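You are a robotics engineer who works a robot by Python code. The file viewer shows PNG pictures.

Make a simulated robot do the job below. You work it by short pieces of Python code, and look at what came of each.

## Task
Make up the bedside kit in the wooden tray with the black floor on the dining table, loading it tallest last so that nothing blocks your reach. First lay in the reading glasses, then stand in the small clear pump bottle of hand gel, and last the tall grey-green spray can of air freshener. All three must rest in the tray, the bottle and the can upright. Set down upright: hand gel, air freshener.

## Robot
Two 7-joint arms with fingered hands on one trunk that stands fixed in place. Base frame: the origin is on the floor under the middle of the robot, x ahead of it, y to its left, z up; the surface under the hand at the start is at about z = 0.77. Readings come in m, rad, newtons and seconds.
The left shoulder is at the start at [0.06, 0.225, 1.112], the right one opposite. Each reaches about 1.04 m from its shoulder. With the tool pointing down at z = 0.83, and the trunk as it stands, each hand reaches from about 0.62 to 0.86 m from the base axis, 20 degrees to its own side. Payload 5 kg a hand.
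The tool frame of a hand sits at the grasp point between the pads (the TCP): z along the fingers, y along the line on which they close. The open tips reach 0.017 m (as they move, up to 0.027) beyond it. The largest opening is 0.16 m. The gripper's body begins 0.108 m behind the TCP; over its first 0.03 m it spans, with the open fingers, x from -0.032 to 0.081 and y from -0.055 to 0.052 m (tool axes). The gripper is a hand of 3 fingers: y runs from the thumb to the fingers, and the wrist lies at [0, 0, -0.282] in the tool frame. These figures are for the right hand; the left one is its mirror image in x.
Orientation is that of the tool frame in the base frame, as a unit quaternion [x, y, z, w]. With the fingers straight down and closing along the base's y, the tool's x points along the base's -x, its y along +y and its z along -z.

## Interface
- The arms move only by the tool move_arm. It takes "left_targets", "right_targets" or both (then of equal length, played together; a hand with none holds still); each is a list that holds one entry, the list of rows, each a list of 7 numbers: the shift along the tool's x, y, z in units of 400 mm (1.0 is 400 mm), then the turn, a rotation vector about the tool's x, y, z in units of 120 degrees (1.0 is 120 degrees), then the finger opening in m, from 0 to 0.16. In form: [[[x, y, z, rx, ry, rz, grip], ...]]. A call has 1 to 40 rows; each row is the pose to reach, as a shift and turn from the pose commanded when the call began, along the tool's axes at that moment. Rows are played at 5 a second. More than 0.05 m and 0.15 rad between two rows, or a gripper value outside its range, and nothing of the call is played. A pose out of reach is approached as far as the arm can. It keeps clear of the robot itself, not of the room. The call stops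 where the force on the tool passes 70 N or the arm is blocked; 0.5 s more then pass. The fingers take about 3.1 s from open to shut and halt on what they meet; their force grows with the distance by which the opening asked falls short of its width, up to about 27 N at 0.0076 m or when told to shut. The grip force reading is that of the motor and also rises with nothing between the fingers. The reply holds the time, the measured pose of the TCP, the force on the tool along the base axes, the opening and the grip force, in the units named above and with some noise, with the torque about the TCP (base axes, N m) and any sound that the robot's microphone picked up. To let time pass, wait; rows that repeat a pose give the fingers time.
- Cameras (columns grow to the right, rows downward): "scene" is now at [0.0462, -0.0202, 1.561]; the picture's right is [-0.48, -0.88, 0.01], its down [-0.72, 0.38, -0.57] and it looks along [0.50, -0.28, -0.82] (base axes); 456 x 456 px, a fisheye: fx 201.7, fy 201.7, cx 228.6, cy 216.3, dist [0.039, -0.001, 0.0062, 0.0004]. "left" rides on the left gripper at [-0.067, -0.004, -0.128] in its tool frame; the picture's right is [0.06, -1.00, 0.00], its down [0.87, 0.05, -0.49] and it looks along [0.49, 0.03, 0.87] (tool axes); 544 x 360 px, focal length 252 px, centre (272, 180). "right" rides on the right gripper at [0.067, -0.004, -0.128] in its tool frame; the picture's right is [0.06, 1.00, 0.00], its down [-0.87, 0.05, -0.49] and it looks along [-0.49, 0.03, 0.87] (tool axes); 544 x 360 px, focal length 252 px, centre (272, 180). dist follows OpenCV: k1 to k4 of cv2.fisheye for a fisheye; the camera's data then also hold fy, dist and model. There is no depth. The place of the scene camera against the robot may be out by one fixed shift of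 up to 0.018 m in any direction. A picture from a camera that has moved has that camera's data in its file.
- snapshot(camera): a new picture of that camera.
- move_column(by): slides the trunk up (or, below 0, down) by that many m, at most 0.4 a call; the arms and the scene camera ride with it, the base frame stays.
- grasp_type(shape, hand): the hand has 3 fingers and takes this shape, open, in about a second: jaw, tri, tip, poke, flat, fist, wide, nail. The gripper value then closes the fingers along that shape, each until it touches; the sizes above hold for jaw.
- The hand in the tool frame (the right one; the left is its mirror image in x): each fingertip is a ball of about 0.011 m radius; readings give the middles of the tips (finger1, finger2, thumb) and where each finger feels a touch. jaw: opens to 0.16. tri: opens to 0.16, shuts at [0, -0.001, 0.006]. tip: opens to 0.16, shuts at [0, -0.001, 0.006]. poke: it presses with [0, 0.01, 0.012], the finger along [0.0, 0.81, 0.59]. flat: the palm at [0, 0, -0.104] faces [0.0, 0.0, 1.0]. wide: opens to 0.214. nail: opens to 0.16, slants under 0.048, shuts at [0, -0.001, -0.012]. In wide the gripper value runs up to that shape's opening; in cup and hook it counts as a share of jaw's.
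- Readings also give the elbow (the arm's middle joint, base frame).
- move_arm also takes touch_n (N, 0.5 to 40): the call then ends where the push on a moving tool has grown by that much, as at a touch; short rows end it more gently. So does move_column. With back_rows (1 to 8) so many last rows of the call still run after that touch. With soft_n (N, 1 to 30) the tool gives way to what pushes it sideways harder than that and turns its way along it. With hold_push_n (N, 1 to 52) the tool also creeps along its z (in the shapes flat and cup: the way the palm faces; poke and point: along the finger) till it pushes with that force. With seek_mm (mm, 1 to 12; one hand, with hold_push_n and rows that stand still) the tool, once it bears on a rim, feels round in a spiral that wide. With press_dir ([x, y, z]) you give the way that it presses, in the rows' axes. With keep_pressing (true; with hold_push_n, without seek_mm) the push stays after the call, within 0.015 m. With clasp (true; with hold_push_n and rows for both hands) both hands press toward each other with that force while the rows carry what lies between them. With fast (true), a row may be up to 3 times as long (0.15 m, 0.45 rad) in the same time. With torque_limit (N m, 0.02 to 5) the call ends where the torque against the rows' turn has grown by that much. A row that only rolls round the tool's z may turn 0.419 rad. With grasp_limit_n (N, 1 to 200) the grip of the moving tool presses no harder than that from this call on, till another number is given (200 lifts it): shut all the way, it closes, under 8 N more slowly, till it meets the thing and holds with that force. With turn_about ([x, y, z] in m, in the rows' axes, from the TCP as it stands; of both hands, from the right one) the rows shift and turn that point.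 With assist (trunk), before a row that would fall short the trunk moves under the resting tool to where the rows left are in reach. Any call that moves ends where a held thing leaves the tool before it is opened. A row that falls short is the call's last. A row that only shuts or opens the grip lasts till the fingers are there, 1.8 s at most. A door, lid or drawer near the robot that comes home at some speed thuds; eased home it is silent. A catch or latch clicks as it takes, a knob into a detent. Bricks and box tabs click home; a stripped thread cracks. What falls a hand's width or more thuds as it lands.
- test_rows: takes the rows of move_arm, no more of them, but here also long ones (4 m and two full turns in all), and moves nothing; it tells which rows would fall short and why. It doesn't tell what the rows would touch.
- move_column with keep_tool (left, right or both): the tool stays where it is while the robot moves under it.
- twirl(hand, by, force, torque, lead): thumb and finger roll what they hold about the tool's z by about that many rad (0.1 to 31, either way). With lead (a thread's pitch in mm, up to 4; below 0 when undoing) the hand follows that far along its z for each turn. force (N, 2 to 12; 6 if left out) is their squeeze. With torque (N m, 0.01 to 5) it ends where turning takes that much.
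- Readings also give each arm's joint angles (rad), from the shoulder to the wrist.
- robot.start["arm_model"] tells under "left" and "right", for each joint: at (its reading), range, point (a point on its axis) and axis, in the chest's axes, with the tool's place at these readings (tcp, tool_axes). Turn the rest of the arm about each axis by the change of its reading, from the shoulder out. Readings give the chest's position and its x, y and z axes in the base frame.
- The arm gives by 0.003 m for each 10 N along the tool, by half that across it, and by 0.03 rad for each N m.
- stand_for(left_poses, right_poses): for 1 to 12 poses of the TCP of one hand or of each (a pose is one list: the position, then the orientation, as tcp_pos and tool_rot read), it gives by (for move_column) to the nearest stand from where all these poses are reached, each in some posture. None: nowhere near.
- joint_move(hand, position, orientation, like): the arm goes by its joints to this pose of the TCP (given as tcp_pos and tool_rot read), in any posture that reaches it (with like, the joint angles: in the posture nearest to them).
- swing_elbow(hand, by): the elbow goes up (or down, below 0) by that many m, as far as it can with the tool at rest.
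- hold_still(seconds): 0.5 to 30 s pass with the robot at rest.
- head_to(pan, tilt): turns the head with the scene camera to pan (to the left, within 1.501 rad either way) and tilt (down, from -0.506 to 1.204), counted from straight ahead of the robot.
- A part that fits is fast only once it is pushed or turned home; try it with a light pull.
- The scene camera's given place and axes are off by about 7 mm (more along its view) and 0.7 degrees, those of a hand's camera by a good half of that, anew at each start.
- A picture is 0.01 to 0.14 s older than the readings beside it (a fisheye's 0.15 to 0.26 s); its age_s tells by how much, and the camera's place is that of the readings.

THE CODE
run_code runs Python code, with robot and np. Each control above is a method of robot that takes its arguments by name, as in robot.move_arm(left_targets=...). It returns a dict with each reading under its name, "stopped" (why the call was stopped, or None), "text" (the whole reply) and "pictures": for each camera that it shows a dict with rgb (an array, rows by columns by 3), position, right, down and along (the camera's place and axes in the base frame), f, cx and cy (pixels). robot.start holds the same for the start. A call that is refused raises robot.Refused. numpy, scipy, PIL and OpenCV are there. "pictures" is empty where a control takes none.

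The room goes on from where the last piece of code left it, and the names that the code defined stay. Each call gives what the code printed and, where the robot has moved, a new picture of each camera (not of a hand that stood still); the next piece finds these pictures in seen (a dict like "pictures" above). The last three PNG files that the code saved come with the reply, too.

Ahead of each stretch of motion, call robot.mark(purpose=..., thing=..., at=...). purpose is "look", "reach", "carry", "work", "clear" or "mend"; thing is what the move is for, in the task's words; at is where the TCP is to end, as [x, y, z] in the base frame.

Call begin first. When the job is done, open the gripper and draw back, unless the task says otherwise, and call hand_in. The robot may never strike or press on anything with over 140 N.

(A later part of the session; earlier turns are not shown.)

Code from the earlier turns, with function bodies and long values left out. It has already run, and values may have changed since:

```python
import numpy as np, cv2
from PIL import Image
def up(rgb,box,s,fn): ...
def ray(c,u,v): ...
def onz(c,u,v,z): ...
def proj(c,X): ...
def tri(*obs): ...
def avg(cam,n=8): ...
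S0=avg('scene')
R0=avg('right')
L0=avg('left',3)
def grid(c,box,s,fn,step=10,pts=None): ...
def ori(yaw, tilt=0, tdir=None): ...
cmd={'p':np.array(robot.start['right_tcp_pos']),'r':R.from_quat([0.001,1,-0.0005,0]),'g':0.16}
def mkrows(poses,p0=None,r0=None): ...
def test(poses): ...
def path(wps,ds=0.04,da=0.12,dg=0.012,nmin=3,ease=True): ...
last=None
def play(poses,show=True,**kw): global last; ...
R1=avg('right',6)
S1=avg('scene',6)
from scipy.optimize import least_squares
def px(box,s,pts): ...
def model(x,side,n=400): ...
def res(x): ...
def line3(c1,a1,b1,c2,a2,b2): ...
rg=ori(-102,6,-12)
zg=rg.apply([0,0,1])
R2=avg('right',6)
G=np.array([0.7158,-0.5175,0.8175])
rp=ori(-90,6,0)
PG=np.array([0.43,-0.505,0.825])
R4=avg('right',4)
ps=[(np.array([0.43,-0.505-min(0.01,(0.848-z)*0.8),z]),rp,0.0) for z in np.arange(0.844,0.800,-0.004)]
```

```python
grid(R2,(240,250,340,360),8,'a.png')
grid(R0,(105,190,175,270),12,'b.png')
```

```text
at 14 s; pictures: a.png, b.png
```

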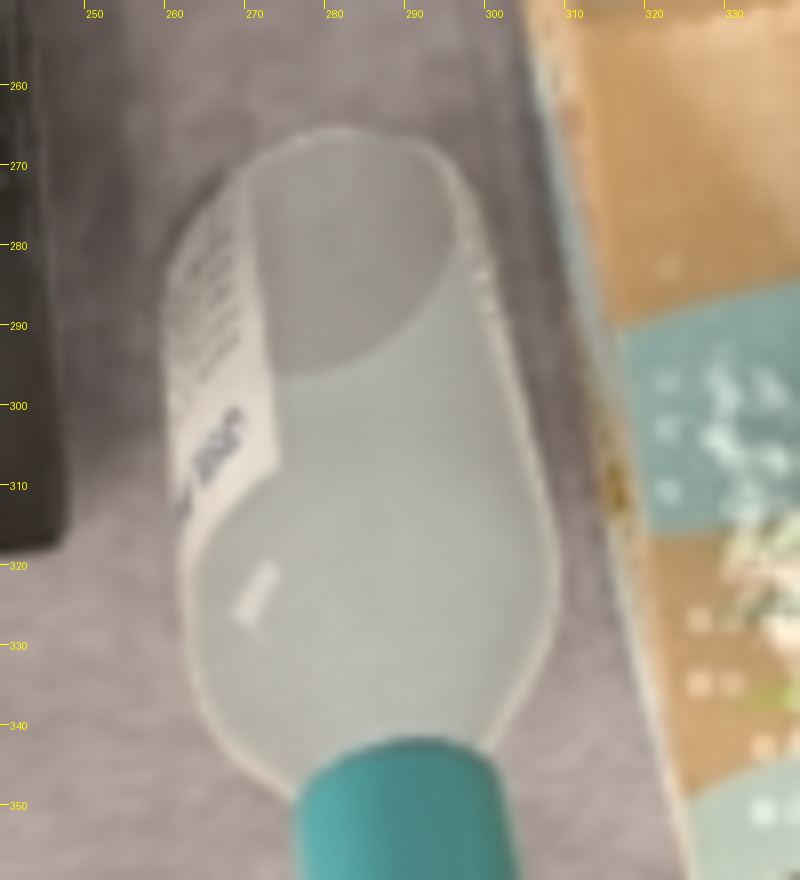

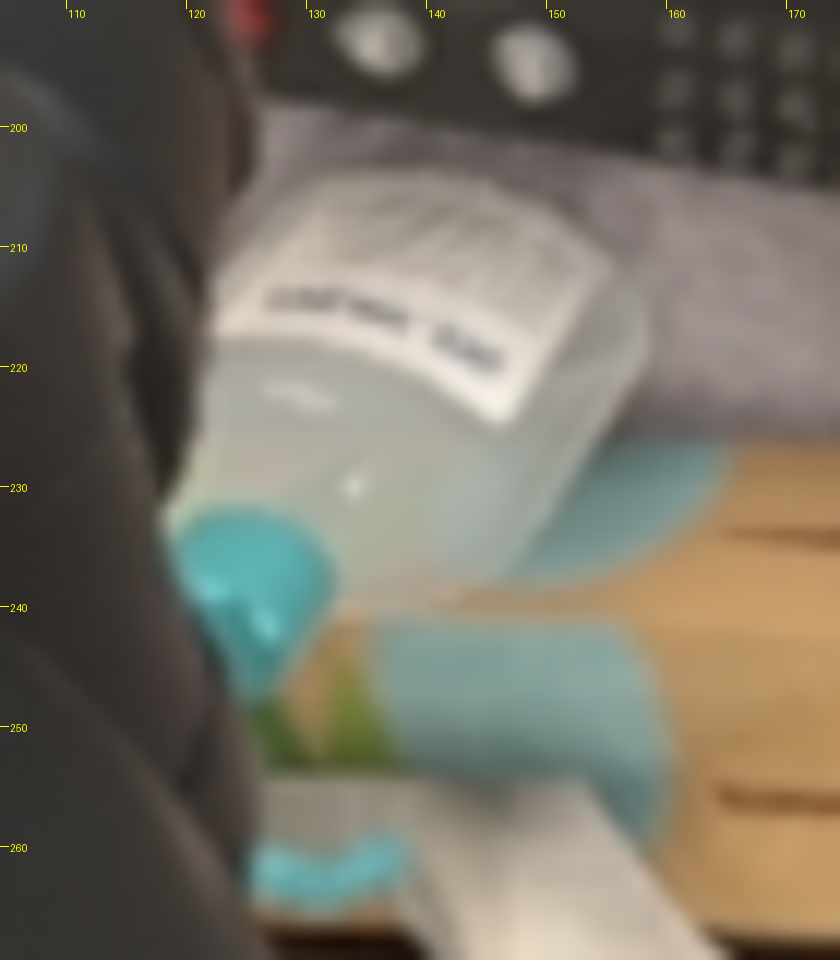

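```python
from scipy.spatial import ConvexHull
s2=px((240,250),8,[(245,168),(290,137),(340,127),(420,138),(465,185),(495,290),(530,440),(558,560),(552,630),(163,300),(168,440),(180,560),(188,650),(215,735),(195,225)])
s1=px((200,185),8,[(290,232),(350,208),(420,200),(480,218),(520,265),(522,370),(510,460),(232,300),(208,390),(186,490),(192,545)])
s0=px((105,190),12,[(330,178),(420,170),(520,195),(610,260),(648,320),(640,375),(580,470),(530,555),(250,235)])
def gelpts(x,n=80):
    cx,cy,yaw,a,b,h=x
    u=np.array([np.sin(yaw),np.cos(yaw),0]);nn=np.array([np.cos(yaw),-np.sin(yaw),0]);t=np.linspace(0,2*np.pi,n)[:,None]
    e=np.array([cx,cy,0])+a*np.cos(t)*u+b*np.sin(t)*nn
    return np.r_[e+[0,0,.772],e+[0,0,h]]
def sd(m,pts):
    H=ConvexHull(m);return np.max(pts@H.equations[:,:2].T+H.equations[:,2],1)
def res(x): return np.concatenate([sd(proj(c,gelpts(x)),s) for c,s in [(R2,s2),(R1,s1),(R0,s0)]])
f=least_squares(res,[.70,-.745,.3,.035,.022,.84],x_scale=[.01,.01,.3,.01,.01,.01]);print(f.x,np.degrees(f.x[2]),np.abs(f.fun).mean());ge=f.x
for uv in [(240.3,255),(239.3,264),(236,290),(260,277),(264.7,270)]:
    p,d=ray(R1,*uv); t=((ge[:2]-p[:2])@d[:2])/(d[:2]@d[:2]);print(uv,p+t*d)
print('box',onz(R2,306,250,.77),onz(R2,324,358,.825),onz(R2,312,270,.825),onz(R1,264,303,.825),onz(R1,339.5,238.7,.825),onz(R1,301,215,.825),onz(R1,230,283,.825))
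print('cup',onz(R1,236,335,.84))
grid(R1,(200,185,350,310),7,'c.png',10,proj(R1,gelpts(ge,40)))
```

```text
[ 0.6969 -0.7453  0.6486  0.0345  0.0223  0.8416] 37.16095721423715 0.7017068526931254
(240.3, 255) [ 0.6959 -0.7459  0.8596]
(239.3, 264) [ 0.6963 -0.7456  0.8775]
(236, 290) [ 0.697  -0.7453  0.9224]
(260, 277) [ 0.7228 -0.7271  0.8995]
(264.7, 270) [ 0.7276 -0.7227  0.8873]
box [ 0.7386 -0.7     0.77  ] [ 0.7404 -0.8608  0.825 ] [ 0.7349 -0.6716  0.825 ] [ 0.8288 -0.8588  0.825 ] [ 0.8223 -0.6418  0.825 ] [ 0.7382 -0.6451  0.825 ] [ 0.7409 -0.8513  0.825 ]
cup [ 0.836 -0.966  0.84 ]
at 14 s; pictures: c.png
```

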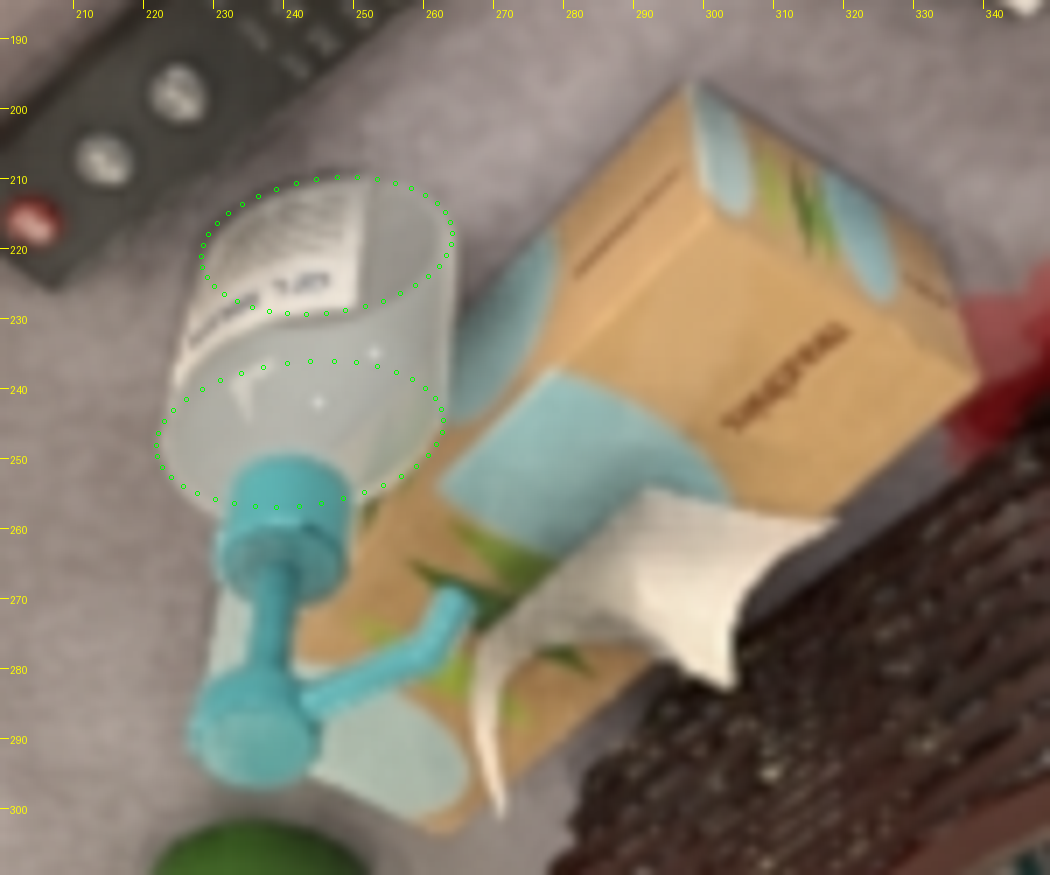

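```python
CT={'position':np.array([0.067,-0.004,-0.128]),'right':np.array([0.0597,0.9982,0.0036]),'down':np.array([-0.8689,0.0538,-0.4921]),'along':np.array([-0.4914,0.0262,0.8705]),'f':252,'cx':272,'cy':180}
def onx(u,v,x):
    p,d=ray(CT,u,v);return p+d*(x-p[0])/d[0]
for nm,th,fi in [('0.16',[(86,163),(61,207.5)],[(463.5,157),(503,204)]),('0.1075',[(119,167),(36,213)],[(440,154.5),(511,207)]),('0.054',[(174,168),(74,207)],[(391,149),(463,195)]),('0.016',[(201,167),(107,201)],[(351,144),(428,186)])]:
    print(nm,'thumb',[onx(*q,0.013) for q in th],'finger',[onx(*q,0.027) for q in fi])
for yaw,t in [(-37,50),(-37,65),(-25,55),(-25,65),(-15,60),(53,30)]:
    print(yaw,t,test([((0.694,-0.743,0.825),ori(yaw,t),0.085)]).split('\n')[0])
```

```text
0.16 thumb [array([ 0.013 , -0.0849, -0.026 ]), array([ 0.013 , -0.0722, -0.0589])] finger [array([ 0.027 ,  0.0811, -0.0279]), array([ 0.027 ,  0.0689, -0.0643])]
0.1075 thumb [array([ 0.013 , -0.0692, -0.028 ]), array([ 0.013 , -0.0776, -0.0624])] finger [array([ 0.027 ,  0.0715, -0.0265]), array([ 0.027 ,  0.0702, -0.0658])]
0.054 thumb [array([ 0.013 , -0.0456, -0.0262]), array([ 0.013 , -0.0683, -0.0583])] finger [array([ 0.027 ,  0.0511, -0.0233]), array([ 0.027 ,  0.0591, -0.0602])]
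0.016 thumb [array([ 0.013 , -0.034 , -0.0237]), array([ 0.013 , -0.0598, -0.0539])] finger [array([ 0.027 ,  0.034 , -0.0199]), array([ 0.027 ,  0.0503, -0.0555])]
-37 50 every row is in reach
-37 65 every row is in reach
-25 55 every row is in reach
-25 65 every row is in reach
-15 60 every row is in reach
53 30 right hand would fall short: row 1 (row 1: joint 7 at its end (1 is at the shoulder); short by 0.07 m and 0.506 rad; no clear posture reaches the last pose from here; it does with the tool turned by [-0.279, -0.367, -0.262] rad about the base axes; with assist the robot looks for a place from which the rows are in reach)
at 14 s; pictures: scene
```

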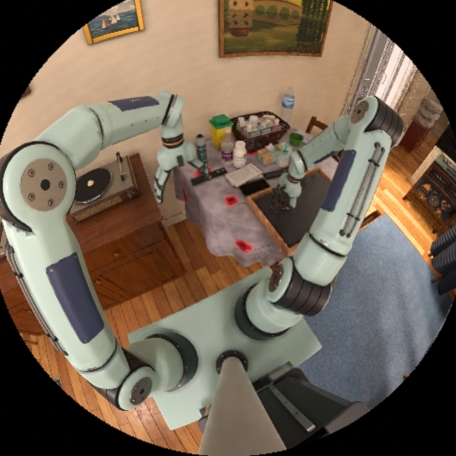

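```python
robot.mark(purpose='clear',thing='reading glasses',at=[0.43,-0.517,0.885])
p0=cmd['p'].copy()
cmd['g']=0.016
play([(p0,cmd['r'],0.03),(p0,cmd['r'],0.045),(p0,cmd['r'],0.045)],show=False)
print(last['right_grip_width'],last['right_force'],last.get('right_touch'))
rgel=ori(-27,48); zt=rgel.apply([0,0,1])
M=np.array([0.697,-0.7453,0.822]); Gg=M-0.006*zt
pre=Gg-0.085*zt
robot.mark(purpose='reach',thing='hand gel',at=Gg.tolist())
ps=path([(p0+[-0.003,0,0.055],rp,0.05),(np.array([0.50,-0.60,0.925]),ori(-62,24,-20),0.07),(pre,rgel,0.088)])
print(test(ps))
play(ps)
R5=avg('right',6);S5=avg('scene',6)
grid(R5,(130,60,430,360),4,'c.png',10,proj(R5,gelpts(ge,40)))
grid(S5,(220,120,340,240),9,'a.png')
```

```text
0.0452 [0.5, -0.5, -0.7] None
every row is in reach
right fingertips at the last pose, as now bent (base frame): [[0.645, -0.683, 0.868], [0.663, -0.693, 0.89], [0.623, -0.747, 0.88]]
clock: 19.6
right_tcp_pos: [0.6351, -0.714, 0.8834]
right_tool_rot: [0.216, 0.888, -0.098, 0.394]
right_force: [-0.6, 0.0, -0.6]
right_wrist_torque: [-0.01, -0.03, 0.03]
right_grip_width: 0.0876
right_grip_force: 0.0
right_shape: jaw
right_fingertips: [[0.0142, 0.0538, 0.006], [-0.0151, 0.0542, 0.0061], [0.0002, -0.0566, 0.0052]]
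right_joint angles: [0.482, 0.684, -0.459, 1.669, -0.792, -0.415, -0.785]
right_elbow: [0.3021, -0.46, 1.3336]
right joints allow a turn about the tool's z of: [6.283, -4.363]
trunk travel left (down, up): [-0.5, 0.09]
rows 15 err [-0.0016  0.0006  0.0005] 0.0087
at 20 s; pictures: scene, right, c.png, a.png
```

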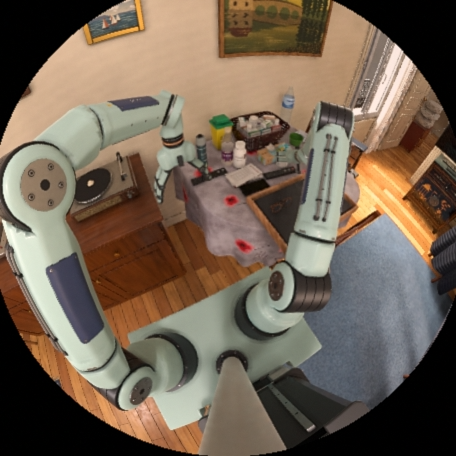

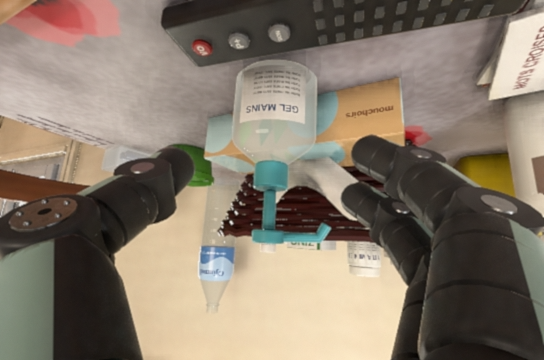

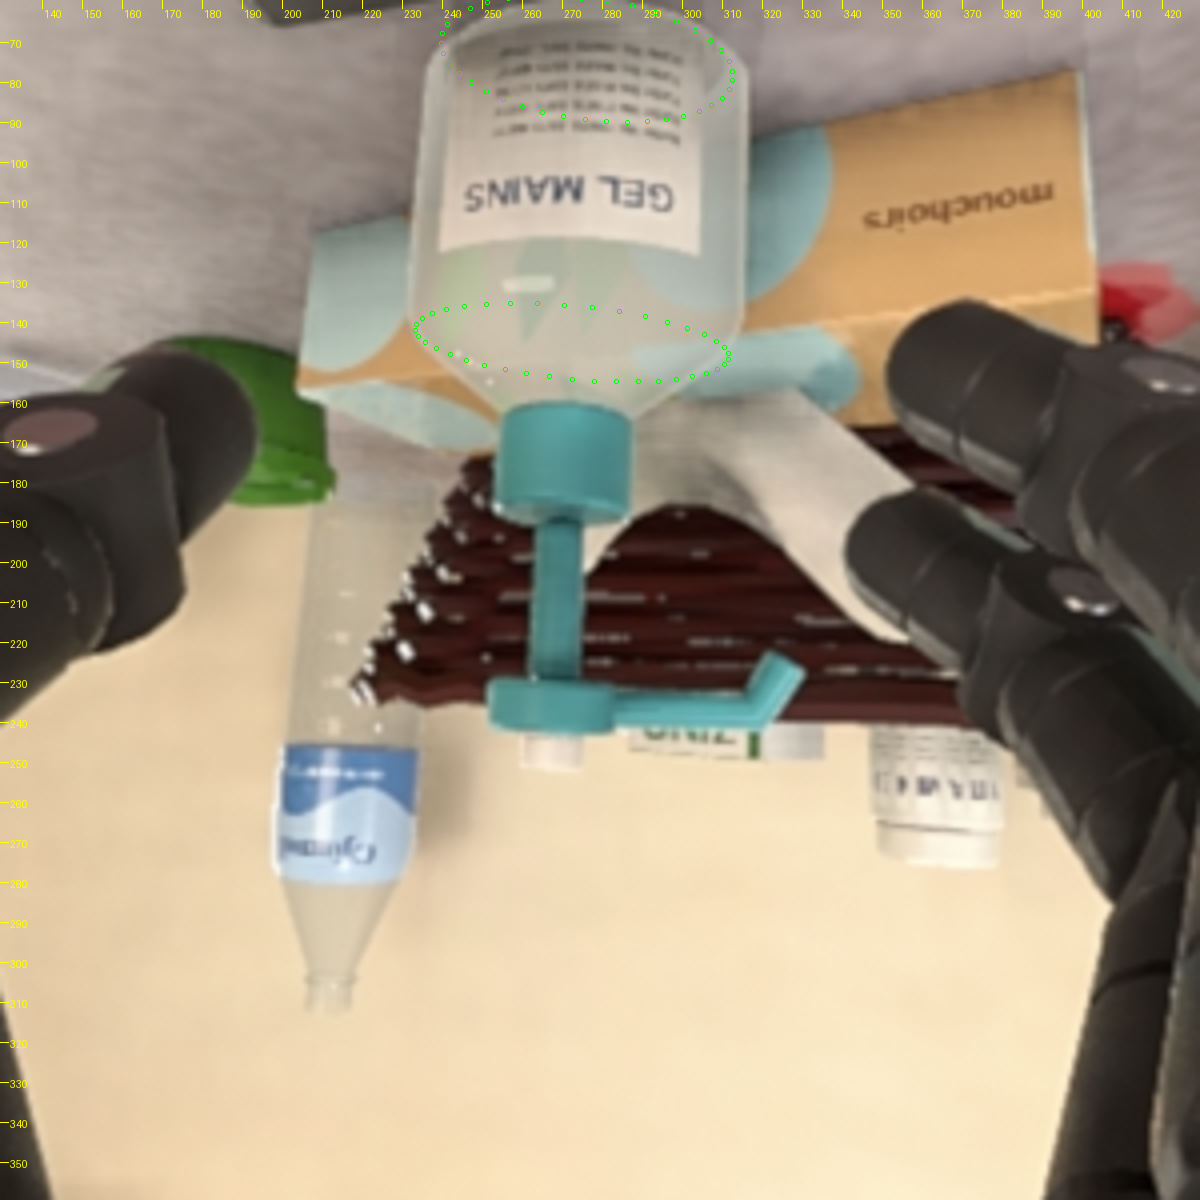

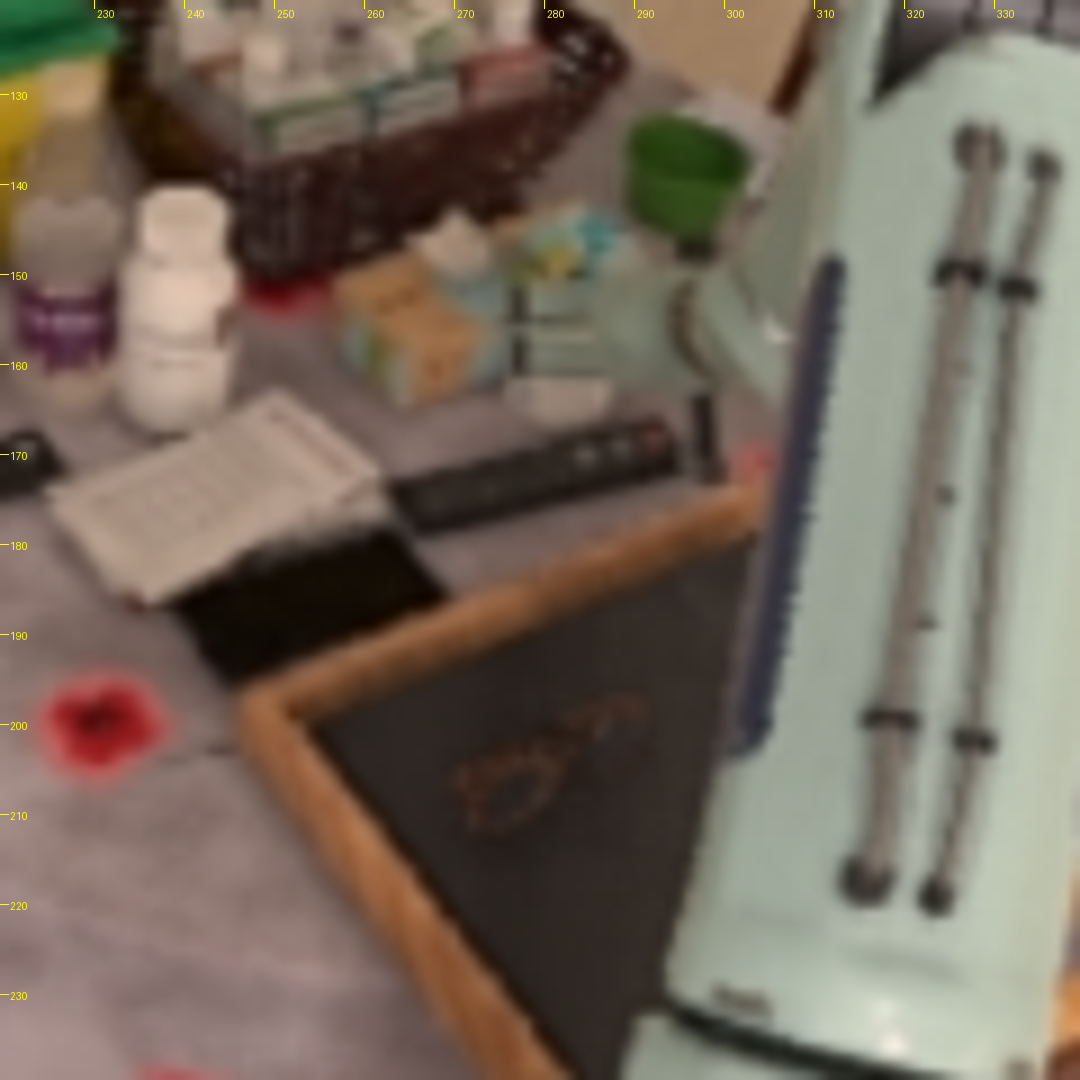

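```python
s5=px((130,60),4,[(425,80),(415,180),(408,290),(749,80),(748,200),(745,310)])
def res(x): return np.concatenate([sd(proj(c,gelpts(x)),s) for c,s in [(R2,s2),(R1,s1),(R0,s0),(R5,s5)]])
f=least_squares(res,ge,x_scale=[.01,.01,.3,.01,.01,.01]);print(f.x,np.degrees(f.x[2]),np.abs(f.fun).mean());ge2=f.x
print('box top',tri((R5,403,131),(R1,301,215)),tri((R5,204,155.5),(R1,230,283)))
print('box bot',tri((R5,398.5,76.5),(R1,298.3,195.7)))
print('pump top',tri((R5,266.5,242),(R1,236,290)),'label',tri((R5,304,122.7),(R1,250.5,228.5),(R2,274,307.5),(R0,146.5,224.5)))
print('spout',tri((R5,326.5,225),(R1,264.7,269)))
for uv in [(231.5,135),(315,140),(237,73),(315.5,75),(270,165)]:
    p,d=ray(R5,*uv); n=np.array([np.cos(ge2[2]),-np.sin(ge2[2]),0]); t=((np.r_[ge2[:2],0]-p)@n)/(d@n);print(uv,p+t*d)
print('tray rim',onz(R4,489,0,.812),onz(R4,450,90,.812),onz(R1,300,0,.812))
```

```text
[ 0.6968 -0.7455  0.5621  0.0367  0.0222  0.8415] 32.20471837997457 0.8119434092438722
box top (array([ 0.737 , -0.6433,  0.8259]), [0.0012, 0.0012]) (array([ 0.7418, -0.8578,  0.8233]), [0.0033, 0.0033])
box bot (array([ 0.7369, -0.6431,  0.7724]), [0.0002, 0.0002])
pump top (array([ 0.6969, -0.7463,  0.9225]), [0.0008, 0.0008]) label (array([ 0.6883, -0.7148,  0.8291]), [0.0009, 0.0017, 0.0013, 0.0008])
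spout (array([ 0.7125, -0.7022,  0.9074]), [0.0, 0.0])
(231.5, 135) [ 0.6773 -0.7764  0.8349]
(315, 140) [ 0.7168 -0.7137  0.8321]
(237, 73) [ 0.6773 -0.7764  0.7742]
(315.5, 75) [ 0.7167 -0.7139  0.7661]
(270, 165) [ 0.6958 -0.747   0.8589]
tray rim [ 0.5505 -0.4121  0.812 ] [ 0.5483 -0.461   0.812 ] [ 0.5507 -0.4352  0.812 ]
at 20 s; pictures: none, as the robot has not moved
```

```python
rgel=ori(-22,48); zt=rgel.apply([0,0,1]); h=np.array([np.cos(np.radians(22)),-np.sin(np.radians(22)),0])
M=np.array([0.6972,-0.7458,0.8165])-0.002*h; Gg=M-0.006*zt
robot.mark(purpose='reach',thing='hand gel',at=Gg.tolist())
ps=path([(Gg-0.04*zt,rgel,0.088),(Gg,rgel,0.088)],ds=0.022)
play(ps)
R6=avg('right',3)
grid(R6,(100,20,460,360),3,'c.png',10)
```

```text
clock: 21.3
right_tcp_pos: [0.6881, -0.7431, 0.8209]
right_tool_rot: [0.176, 0.896, -0.081, 0.399]
right_force: [-0.3, 0.1, -0.2]
right_wrist_torque: [-0.03, 0.0, 0.01]
right_grip_width: 0.0877
right_grip_force: 0.1
right_shape: jaw
right_fingertips: [[0.0142, 0.0538, 0.006], [-0.0151, 0.0542, 0.0061], [0.0002, -0.0566, 0.0052]]
right_joint angles: [0.635, 0.888, -0.311, 1.353, -1.117, -0.382, -0.562]
right_elbow: [0.3226, -0.4966, 1.252]
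right joints allow a turn about the tool's z of: [6.283, -4.189]
trunk travel left (down, up): [-0.5, 0.09]
rows 6 err [-0.0031  0.0003  0.0004] 0.0077
at 21 s; pictures: scene, right, c.png
```

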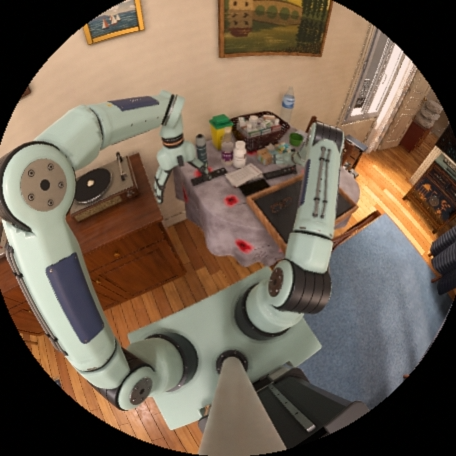

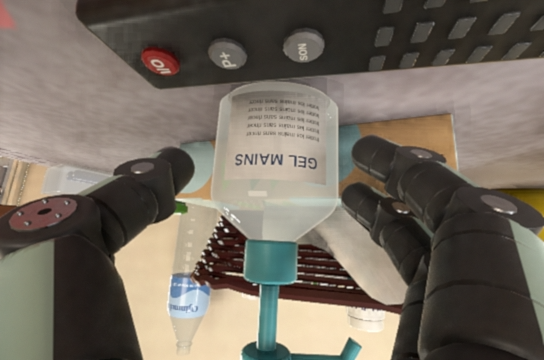

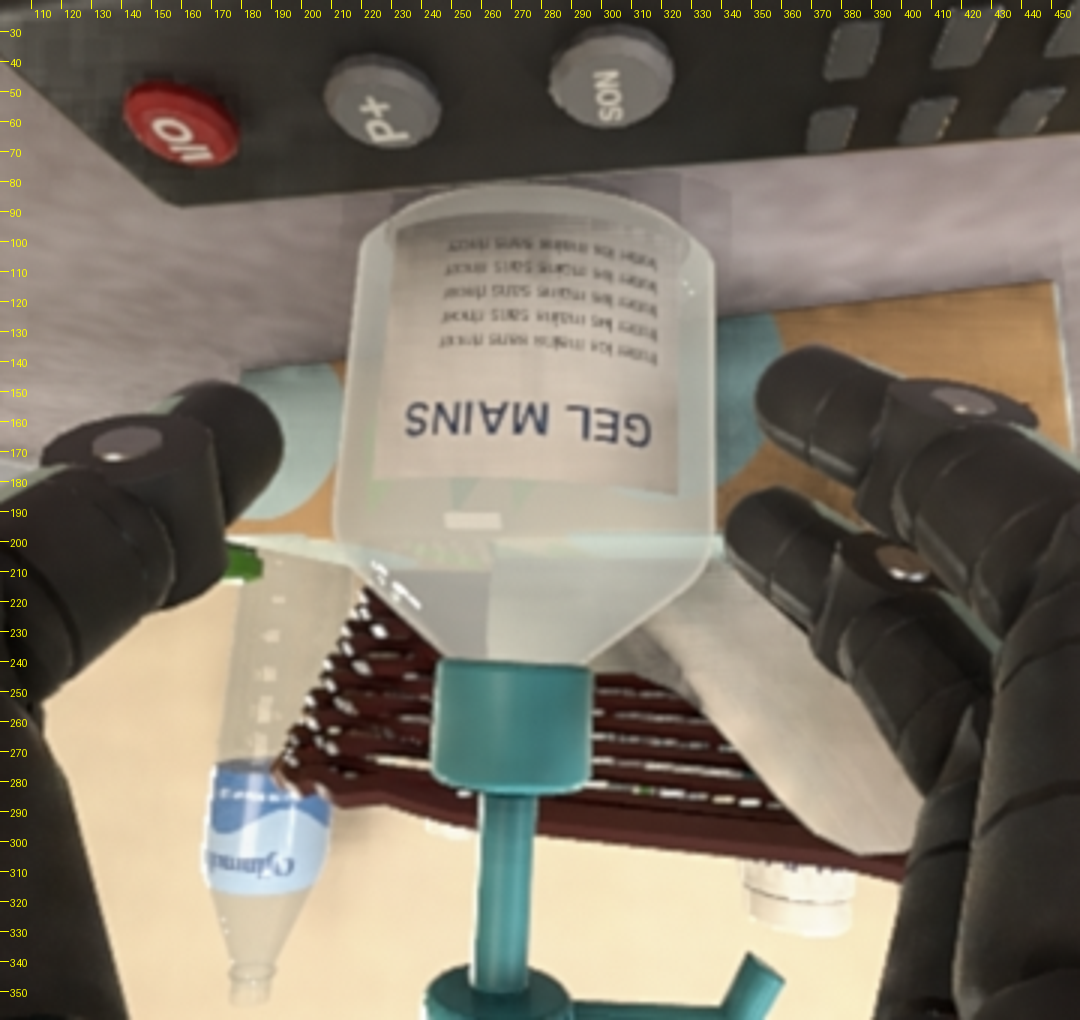

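```python
print(tri((R5,269.3,189),(R6,270,282.5),(R1,239.3,264)))
tp=cmd['p']+0.004*h
play([(tp,rgel,0.08),(tp,rgel,0.05),(tp,rgel,0.05)],grasp_limit_n=15)
```

```text
(array([ 0.6948, -0.7445,  0.88  ]), [0.0013, 0.0006, 0.0011])
clock: 22.5
right_tcp_pos: [0.6929, -0.7458, 0.8219]
right_tool_rot: [0.176, 0.896, -0.081, 0.399]
right_force: [0.0, 0.9, -0.7]
right_mean force: [-0.38, 1.0, 0.14]
right_wrist_torque: [0.02, 0.03, 0.0]
right_grip_width: 0.0656
right_grip_force: 15.0
right_shape: jaw
right_fingertips: [[0.0146, 0.044, 0.0062], [-0.0153, 0.043, 0.006], [0.0004, -0.0438, 0.0044]]
right_touch: [[0.0143, 0.0364, 0.0082], [-0.0123, 0.0364, 0.0024], [-0.0007, -0.0348, 0.0056]]
right_joint angles: [0.637, 0.897, -0.305, 1.333, -1.143, -0.37, -0.541]
right_elbow: [0.3226, -0.4948, 1.2481]
right joints allow a turn about the tool's z of: [6.283, -4.189]
trunk travel left (down, up): [-0.5, 0.09]
rows 3 err [-0.002  -0.0009  0.0014] 0.0077
at 23 s; pictures: scene, right
```

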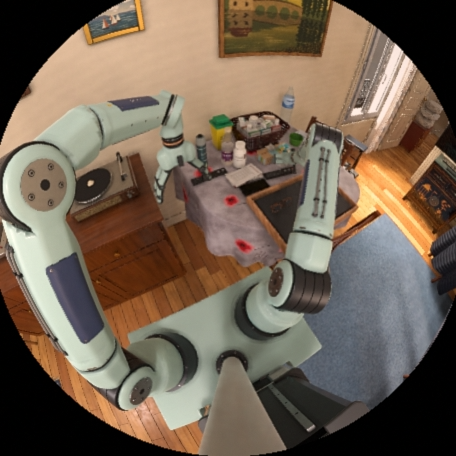

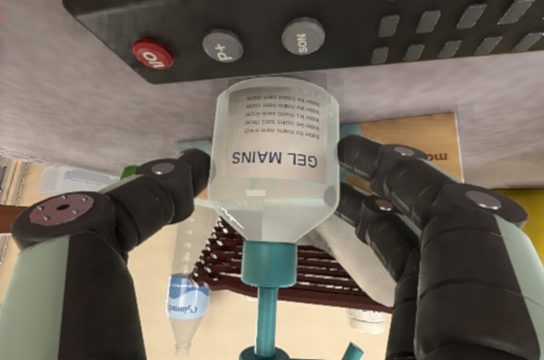

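```python
R7=avg('right',3)
p0=cmd['p'].copy()
rpl=ori(-42,48)
PGel=np.array([0.445,-0.80,0.853])
robot.mark(purpose='carry',thing='hand gel',at=PGel.tolist())
ps=path([(p0+[-0.005,0.001,0.045],rgel,0.05),(np.array([0.645,-0.755,0.915]),ori(-26,48),0.05),(np.array([0.49,-0.79,0.915]),ori(-39,48),0.05),(PGel+[0,0,0.017],rpl,0.05)],ds=0.03)
t=test(ps);print(t)
if t.startswith('every'):
    play(ps)
    R8=avg('right',3)
    Image.fromarray(np.concatenate([R7['rgb'][:,150:400],R8['rgb'][:,150:400]],1)).resize((1250,900),Image.BICUBIC).save('a.png')
```

```text
every row is in reach
right fingertips at the last pose, as now bent (base frame): [[0.469, -0.764, 0.855], [0.483, -0.778, 0.877], [0.416, -0.835, 0.867]]
clock: 25.8
right_tcp_pos: [0.4434, -0.7999, 0.8702]
right_tool_rot: [0.328, 0.852, -0.145, 0.381]
right_force: [-0.6, 0.3, -2.8]
right_wrist_torque: [0.0, 0.01, 0.02]
right_grip_width: 0.065
right_grip_force: 15.4
right_shape: jaw
right_fingertips: [[0.0146, 0.044, 0.0062], [-0.0153, 0.043, 0.006], [0.0004, -0.0438, 0.0044]]
right_touch: [[0.0142, 0.0362, 0.0084], [-0.0118, 0.0354, 0.0027], [-0.001, -0.0353, 0.0055]]
right_joint angles: [0.653, 0.593, -0.588, 1.885, -0.604, -0.639, -0.824]
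right_elbow: [0.2472, -0.4939, 1.3504]
right joints allow a turn about the tool's z of: [6.283, -4.363]
trunk travel left (down, up): [-0.5, 0.09]
rows 14 err [-0.0016  0.0001  0.0002] 0.0036
at 26 s; pictures: scene, right, a.png
```

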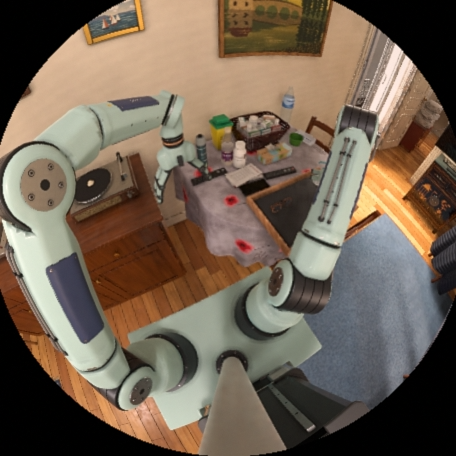

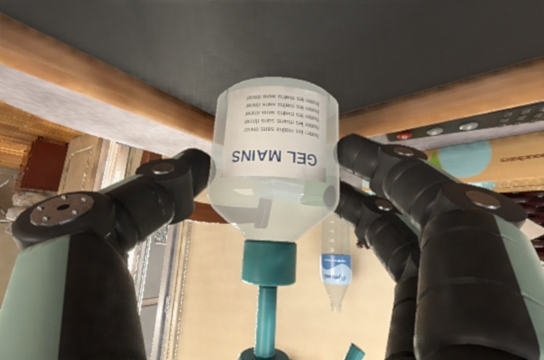

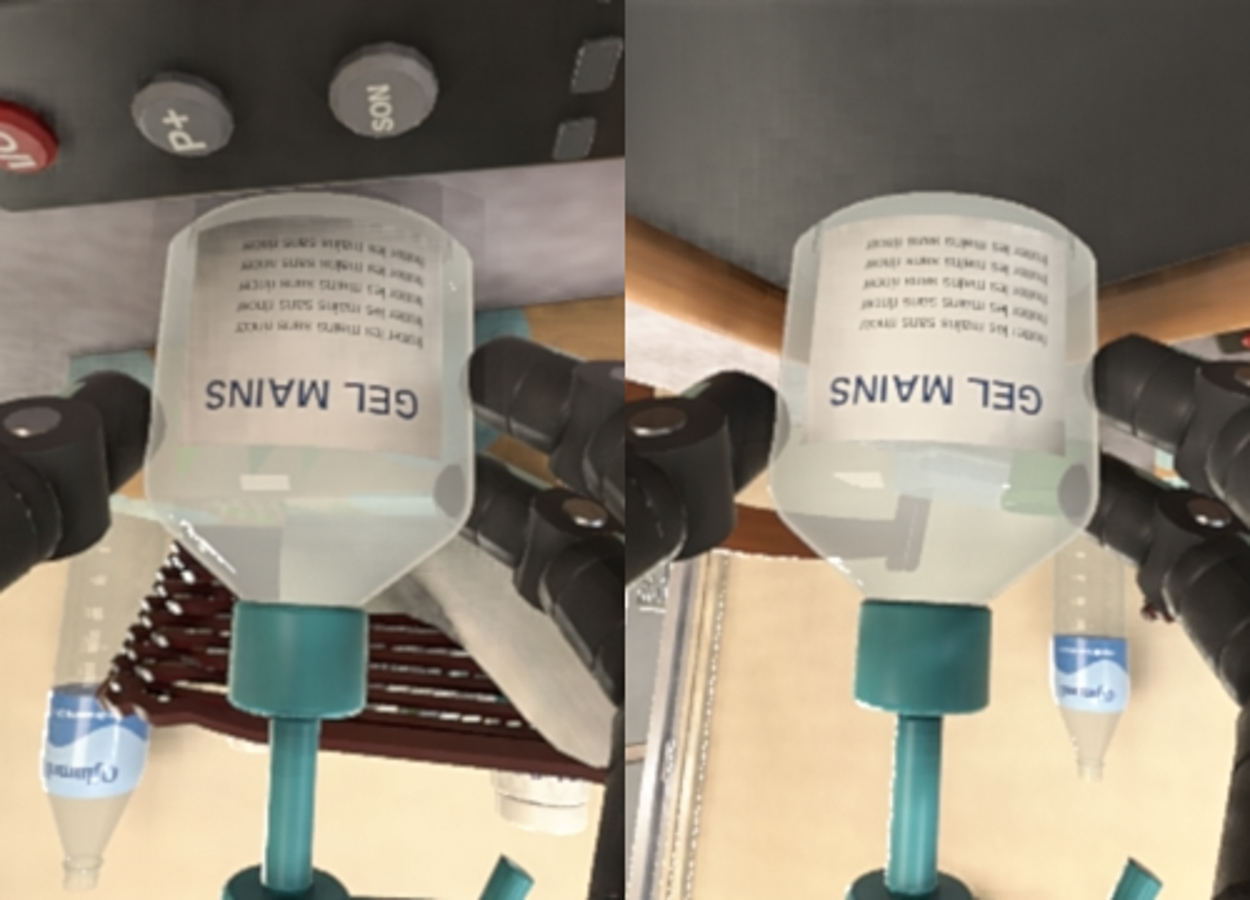

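```python
ps=[(np.array([0.445,-0.80,z]),rpl,0.05) for z in np.arange(0.866,0.838,-0.003)]
r=play(ps,touch_n=3)
R9=avg('right',3)
print('can: ',onz(R0,313,274,.77),onz(R1,545,100,.775))
grid(R0,(285,245,355,360),8,'a.png')
grid(S1,(180,120,240,190),12,'b.png')
```

```text
clock: 27.9
right_tcp_pos: [0.4427, -0.8, 0.8507]
right_tool_rot: [0.328, 0.853, -0.145, 0.38]
right_force: [0.4, -0.4, 0.0]
right_wrist_torque: [0.02, -0.01, -0.04]
right_grip_width: 0.065
right_grip_force: 15.2
right_shape: jaw
right_fingertips: [[0.0146, 0.044, 0.0062], [-0.0153, 0.043, 0.006], [0.0004, -0.0438, 0.0044]]
right_touch: [[0.0139, 0.0357, 0.0074], [-0.0119, 0.036, 0.0027], [-0.0011, -0.0342, 0.006]]
right_joint angles: [0.665, 0.635, -0.588, 1.88, -0.56, -0.677, -0.838]
right_elbow: [0.2533, -0.4988, 1.335]
right joints allow a turn about the tool's z of: [6.283, -4.189]
trunk travel left (down, up): [-0.5, 0.09]
stopped in row 8 (right hand): the force on the tool changed by as much as was asked; the commanded pose now lies on the row's line, as far along as the tool got
rows 10 err [-0.0023  0.      0.0117] 0.002
can:  [ 0.8907 -0.3084  0.77  ] [ 0.9024 -0.2997  0.775 ]
at 28 s; pictures: scene, right, a.png, b.png
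```

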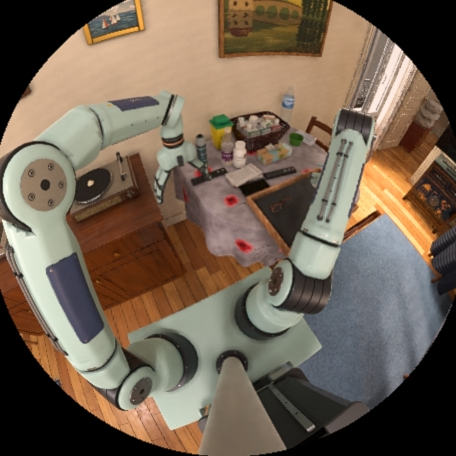

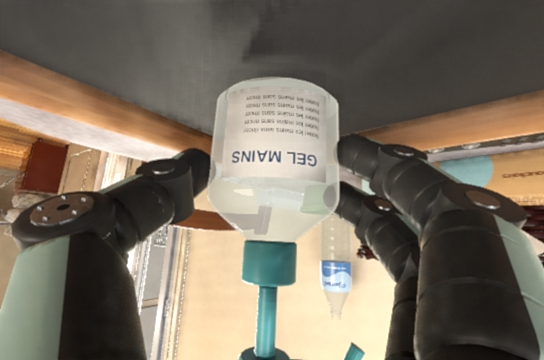

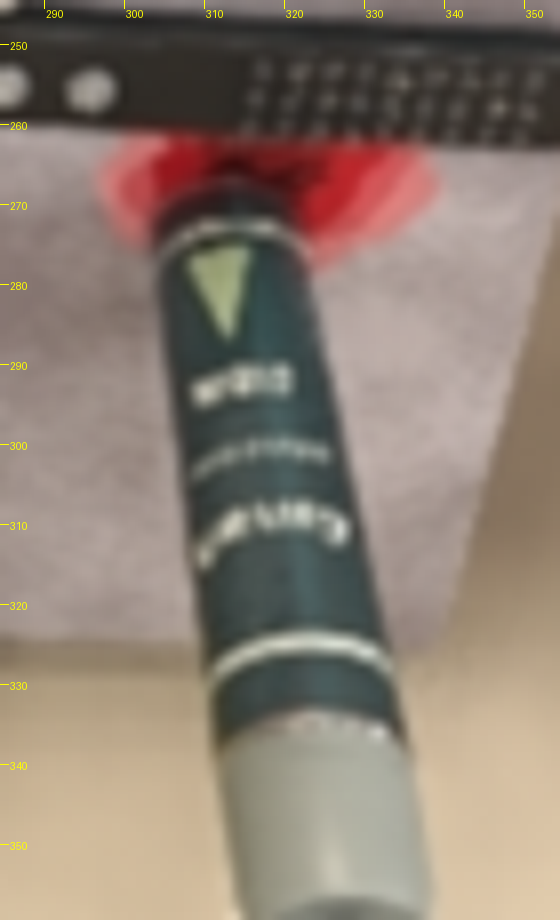

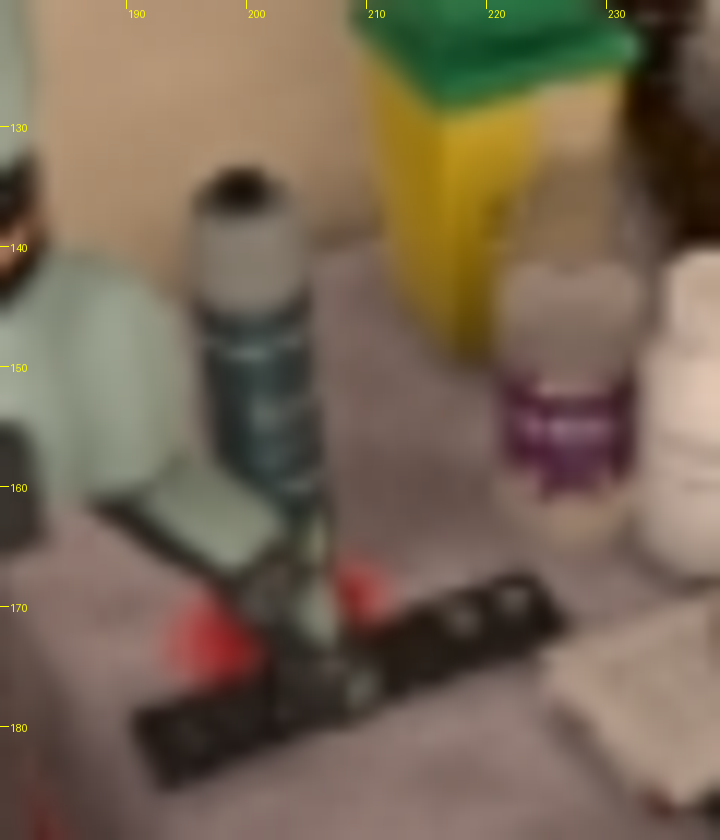

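```python
print('can edges',[onz(R0,u,v,.775) for u,v in [(303.5,274),(322.5,274),(313,266.5)]],onz(R1,513,106,.775))
print('clear bottle',[onz(R0,u,v,.775) for u,v in [(271,268),(261,259)]],onz(R2,400,25,.775),tri((R0,254,356),(S0,226.3,129)))
print('can top',[ (lambda p,d:p+d*((0.895-p[0])/d[0]))(*ray(R0,u,v)) for u,v in [(311,339),(335.5,338),(314,358),(338,356)]], tri((S0,199.3,135),(R0,326.5,366)))
C=np.array([0.895,-0.306,0.905])
rc=ori(4,74);zc=rc.apply([0,0,1])
p0=cmd['p'].copy();zp=rpl.apply([0,0,1])
cmd['g']=0.095
way=[(p0-0.08*zp,rpl,0.095),(np.array([0.45,-0.62,0.965]),ori(-30,56),0.09),(np.array([0.63,-0.41,0.975]),ori(-8,68),0.085),(C-0.11*zc,rc,0.082)]
ps=path(way);print(len(ps),test(ps))
back=[(C,rc,0.05),(C+[-0.02,0,0.06],rc,.05),(np.array([0.76,-0.34,0.99]),ori(0,74),.05),(np.array([0.60,-0.51,0.99]),ori(-22,74),.05),(np.array([0.46,-0.665,0.98]),ori(-40,74),.05),(np.array([0.46,-0.665,0.935]),ori(-40,74),.05),(np.array([0.39,-0.606,0.965]),ori(-40,74),.05)]
print(test(way+back))
```

```text
can edges [array([ 0.8866, -0.3366,  0.775 ]), array([ 0.8832, -0.2832,  0.775 ]), array([ 0.855 , -0.3141,  0.775 ])] [ 0.8752 -0.3322  0.775 ]
clear bottle [array([ 0.8683, -0.4294,  0.775 ]), array([ 0.8352, -0.4584,  0.775 ])] [ 0.8325 -0.4628  0.775 ] (array([ 0.8796, -0.464 ,  0.9995]), [0.0067, 0.0067])
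can top [array([ 0.895 , -0.3368,  0.9464]), array([ 0.895 , -0.2805,  0.9422]), array([ 0.895 , -0.3355,  0.9849]), array([ 0.895 , -0.2832,  0.9793])] (array([ 0.8869, -0.3151,  1.0067]), [0.0038, 0.0038])
20 every row is in reach
right fingertips at the last pose, as now bent (base frame): [[0.79, -0.27, 0.919], [0.798, -0.271, 0.947], [0.798, -0.358, 0.934]]
right hand would fall short: row 11 (row 11: joint 4 at its end (1 is at the shoulder); short by 0.045 m and 0.0 rad; the last pose is in reach with the trunk moved by -0.25 m; with assist the robot looks for a place from which the rows are in reach)
right fingertips at the last pose, as now bent (base frame): [[0.421, -0.573, 0.948], [0.426, -0.58, 0.977], [0.366, -0.642, 0.963]]
at 28 s; pictures: scene
```

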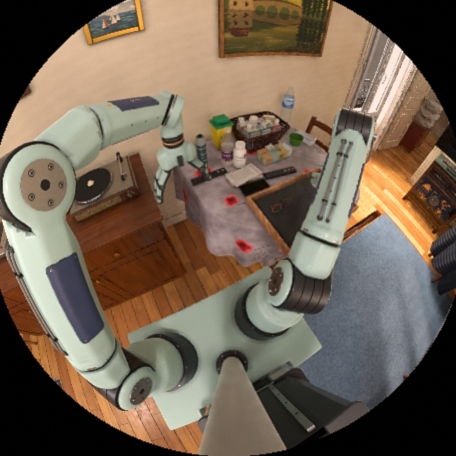

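```python
C=np.array([0.886,-0.309,0.905]);rc=ori(3,72);zc=rc.apply([0,0,1])
way=[(p0-0.08*zp,rpl,0.098),(np.array([0.46,-0.62,0.96]),ori(-27,56),0.092),(np.array([0.63,-0.41,0.97]),ori(-7,67),0.087),(C-0.11*zc,rc,0.082)]
rf=ori(-14,72);F=np.array([0.45,-0.66,0.937])
back=[(C,rc,0.05),(C+[-0.02,0,0.06],rc,.05),(np.array([0.76,-0.34,0.99]),ori(0,72),.05),(np.array([0.60,-0.51,0.99]),ori(-8,72),.05),(F+[0,0,.04],rf,.05),(F,rf,.05),(F-0.10*rf.apply([0,0,1]),rf,.05),(F-0.12*rf.apply([0,0,1])+[0,0,.04],rf,.05)]
t=test(way+back);print(t)
if t.startswith('every'):
    robot.mark(purpose='clear',thing='hand gel',at=way[0][0].tolist())
    r0=cmd['r']
    play([(p0,r0,0.075),(p0,r0,0.087),(p0,r0,0.098),(p0,r0,0.098)],show=False)
    print(last['right_grip_width'],last['right_force'],last.get('right_touch'))
    ps=path(way)
    play(ps[:4],show=False) if False else None
    robot.mark(purpose='reach',thing='air freshener',at=C.tolist())
    play(ps)
    R10=avg('right',6);S10=avg('scene',6)
    grid(R10,(130,0,430,360),3,'c.png',10)
    grid(S10,(230,130,370,270),8,'a.png')
```

```text
every row is in reach
right fingertips at the last pose, as now bent (base frame): [[0.352, -0.59, 0.997], [0.361, -0.593, 1.026], [0.333, -0.676, 1.012]]
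0.0964 [-0.8, 0.6, 0.0] None
clock: 35.1
right_tcp_pos: [0.7843, -0.314, 0.9389]
right_tool_rot: [-0.021, 0.809, 0.013, 0.587]
right_force: [1.0, -0.4, -0.1]
right_wrist_torque: [0.03, 0.0, -0.02]
right_grip_width: 0.0824
right_grip_force: 0.2
right_shape: jaw
right_fingertips: [[0.0147, 0.052, 0.0062], [-0.0141, 0.0525, 0.0054], [0.0002, -0.0534, 0.0047]]
right_joint angles: [0.056, 0.789, -0.309, 1.984, -0.037, -1.096, -1.283]
right_elbow: [0.3716, -0.3404, 1.3439]
right joints allow a turn about the tool's z of: [6.283, -2.269]
trunk travel left (down, up): [-0.5, 0.09]
rows 20 err [ 0.0028  0.0005 -0.0001] 0.0049
at 35 s; pictures: scene, right, c.png, a.png
```

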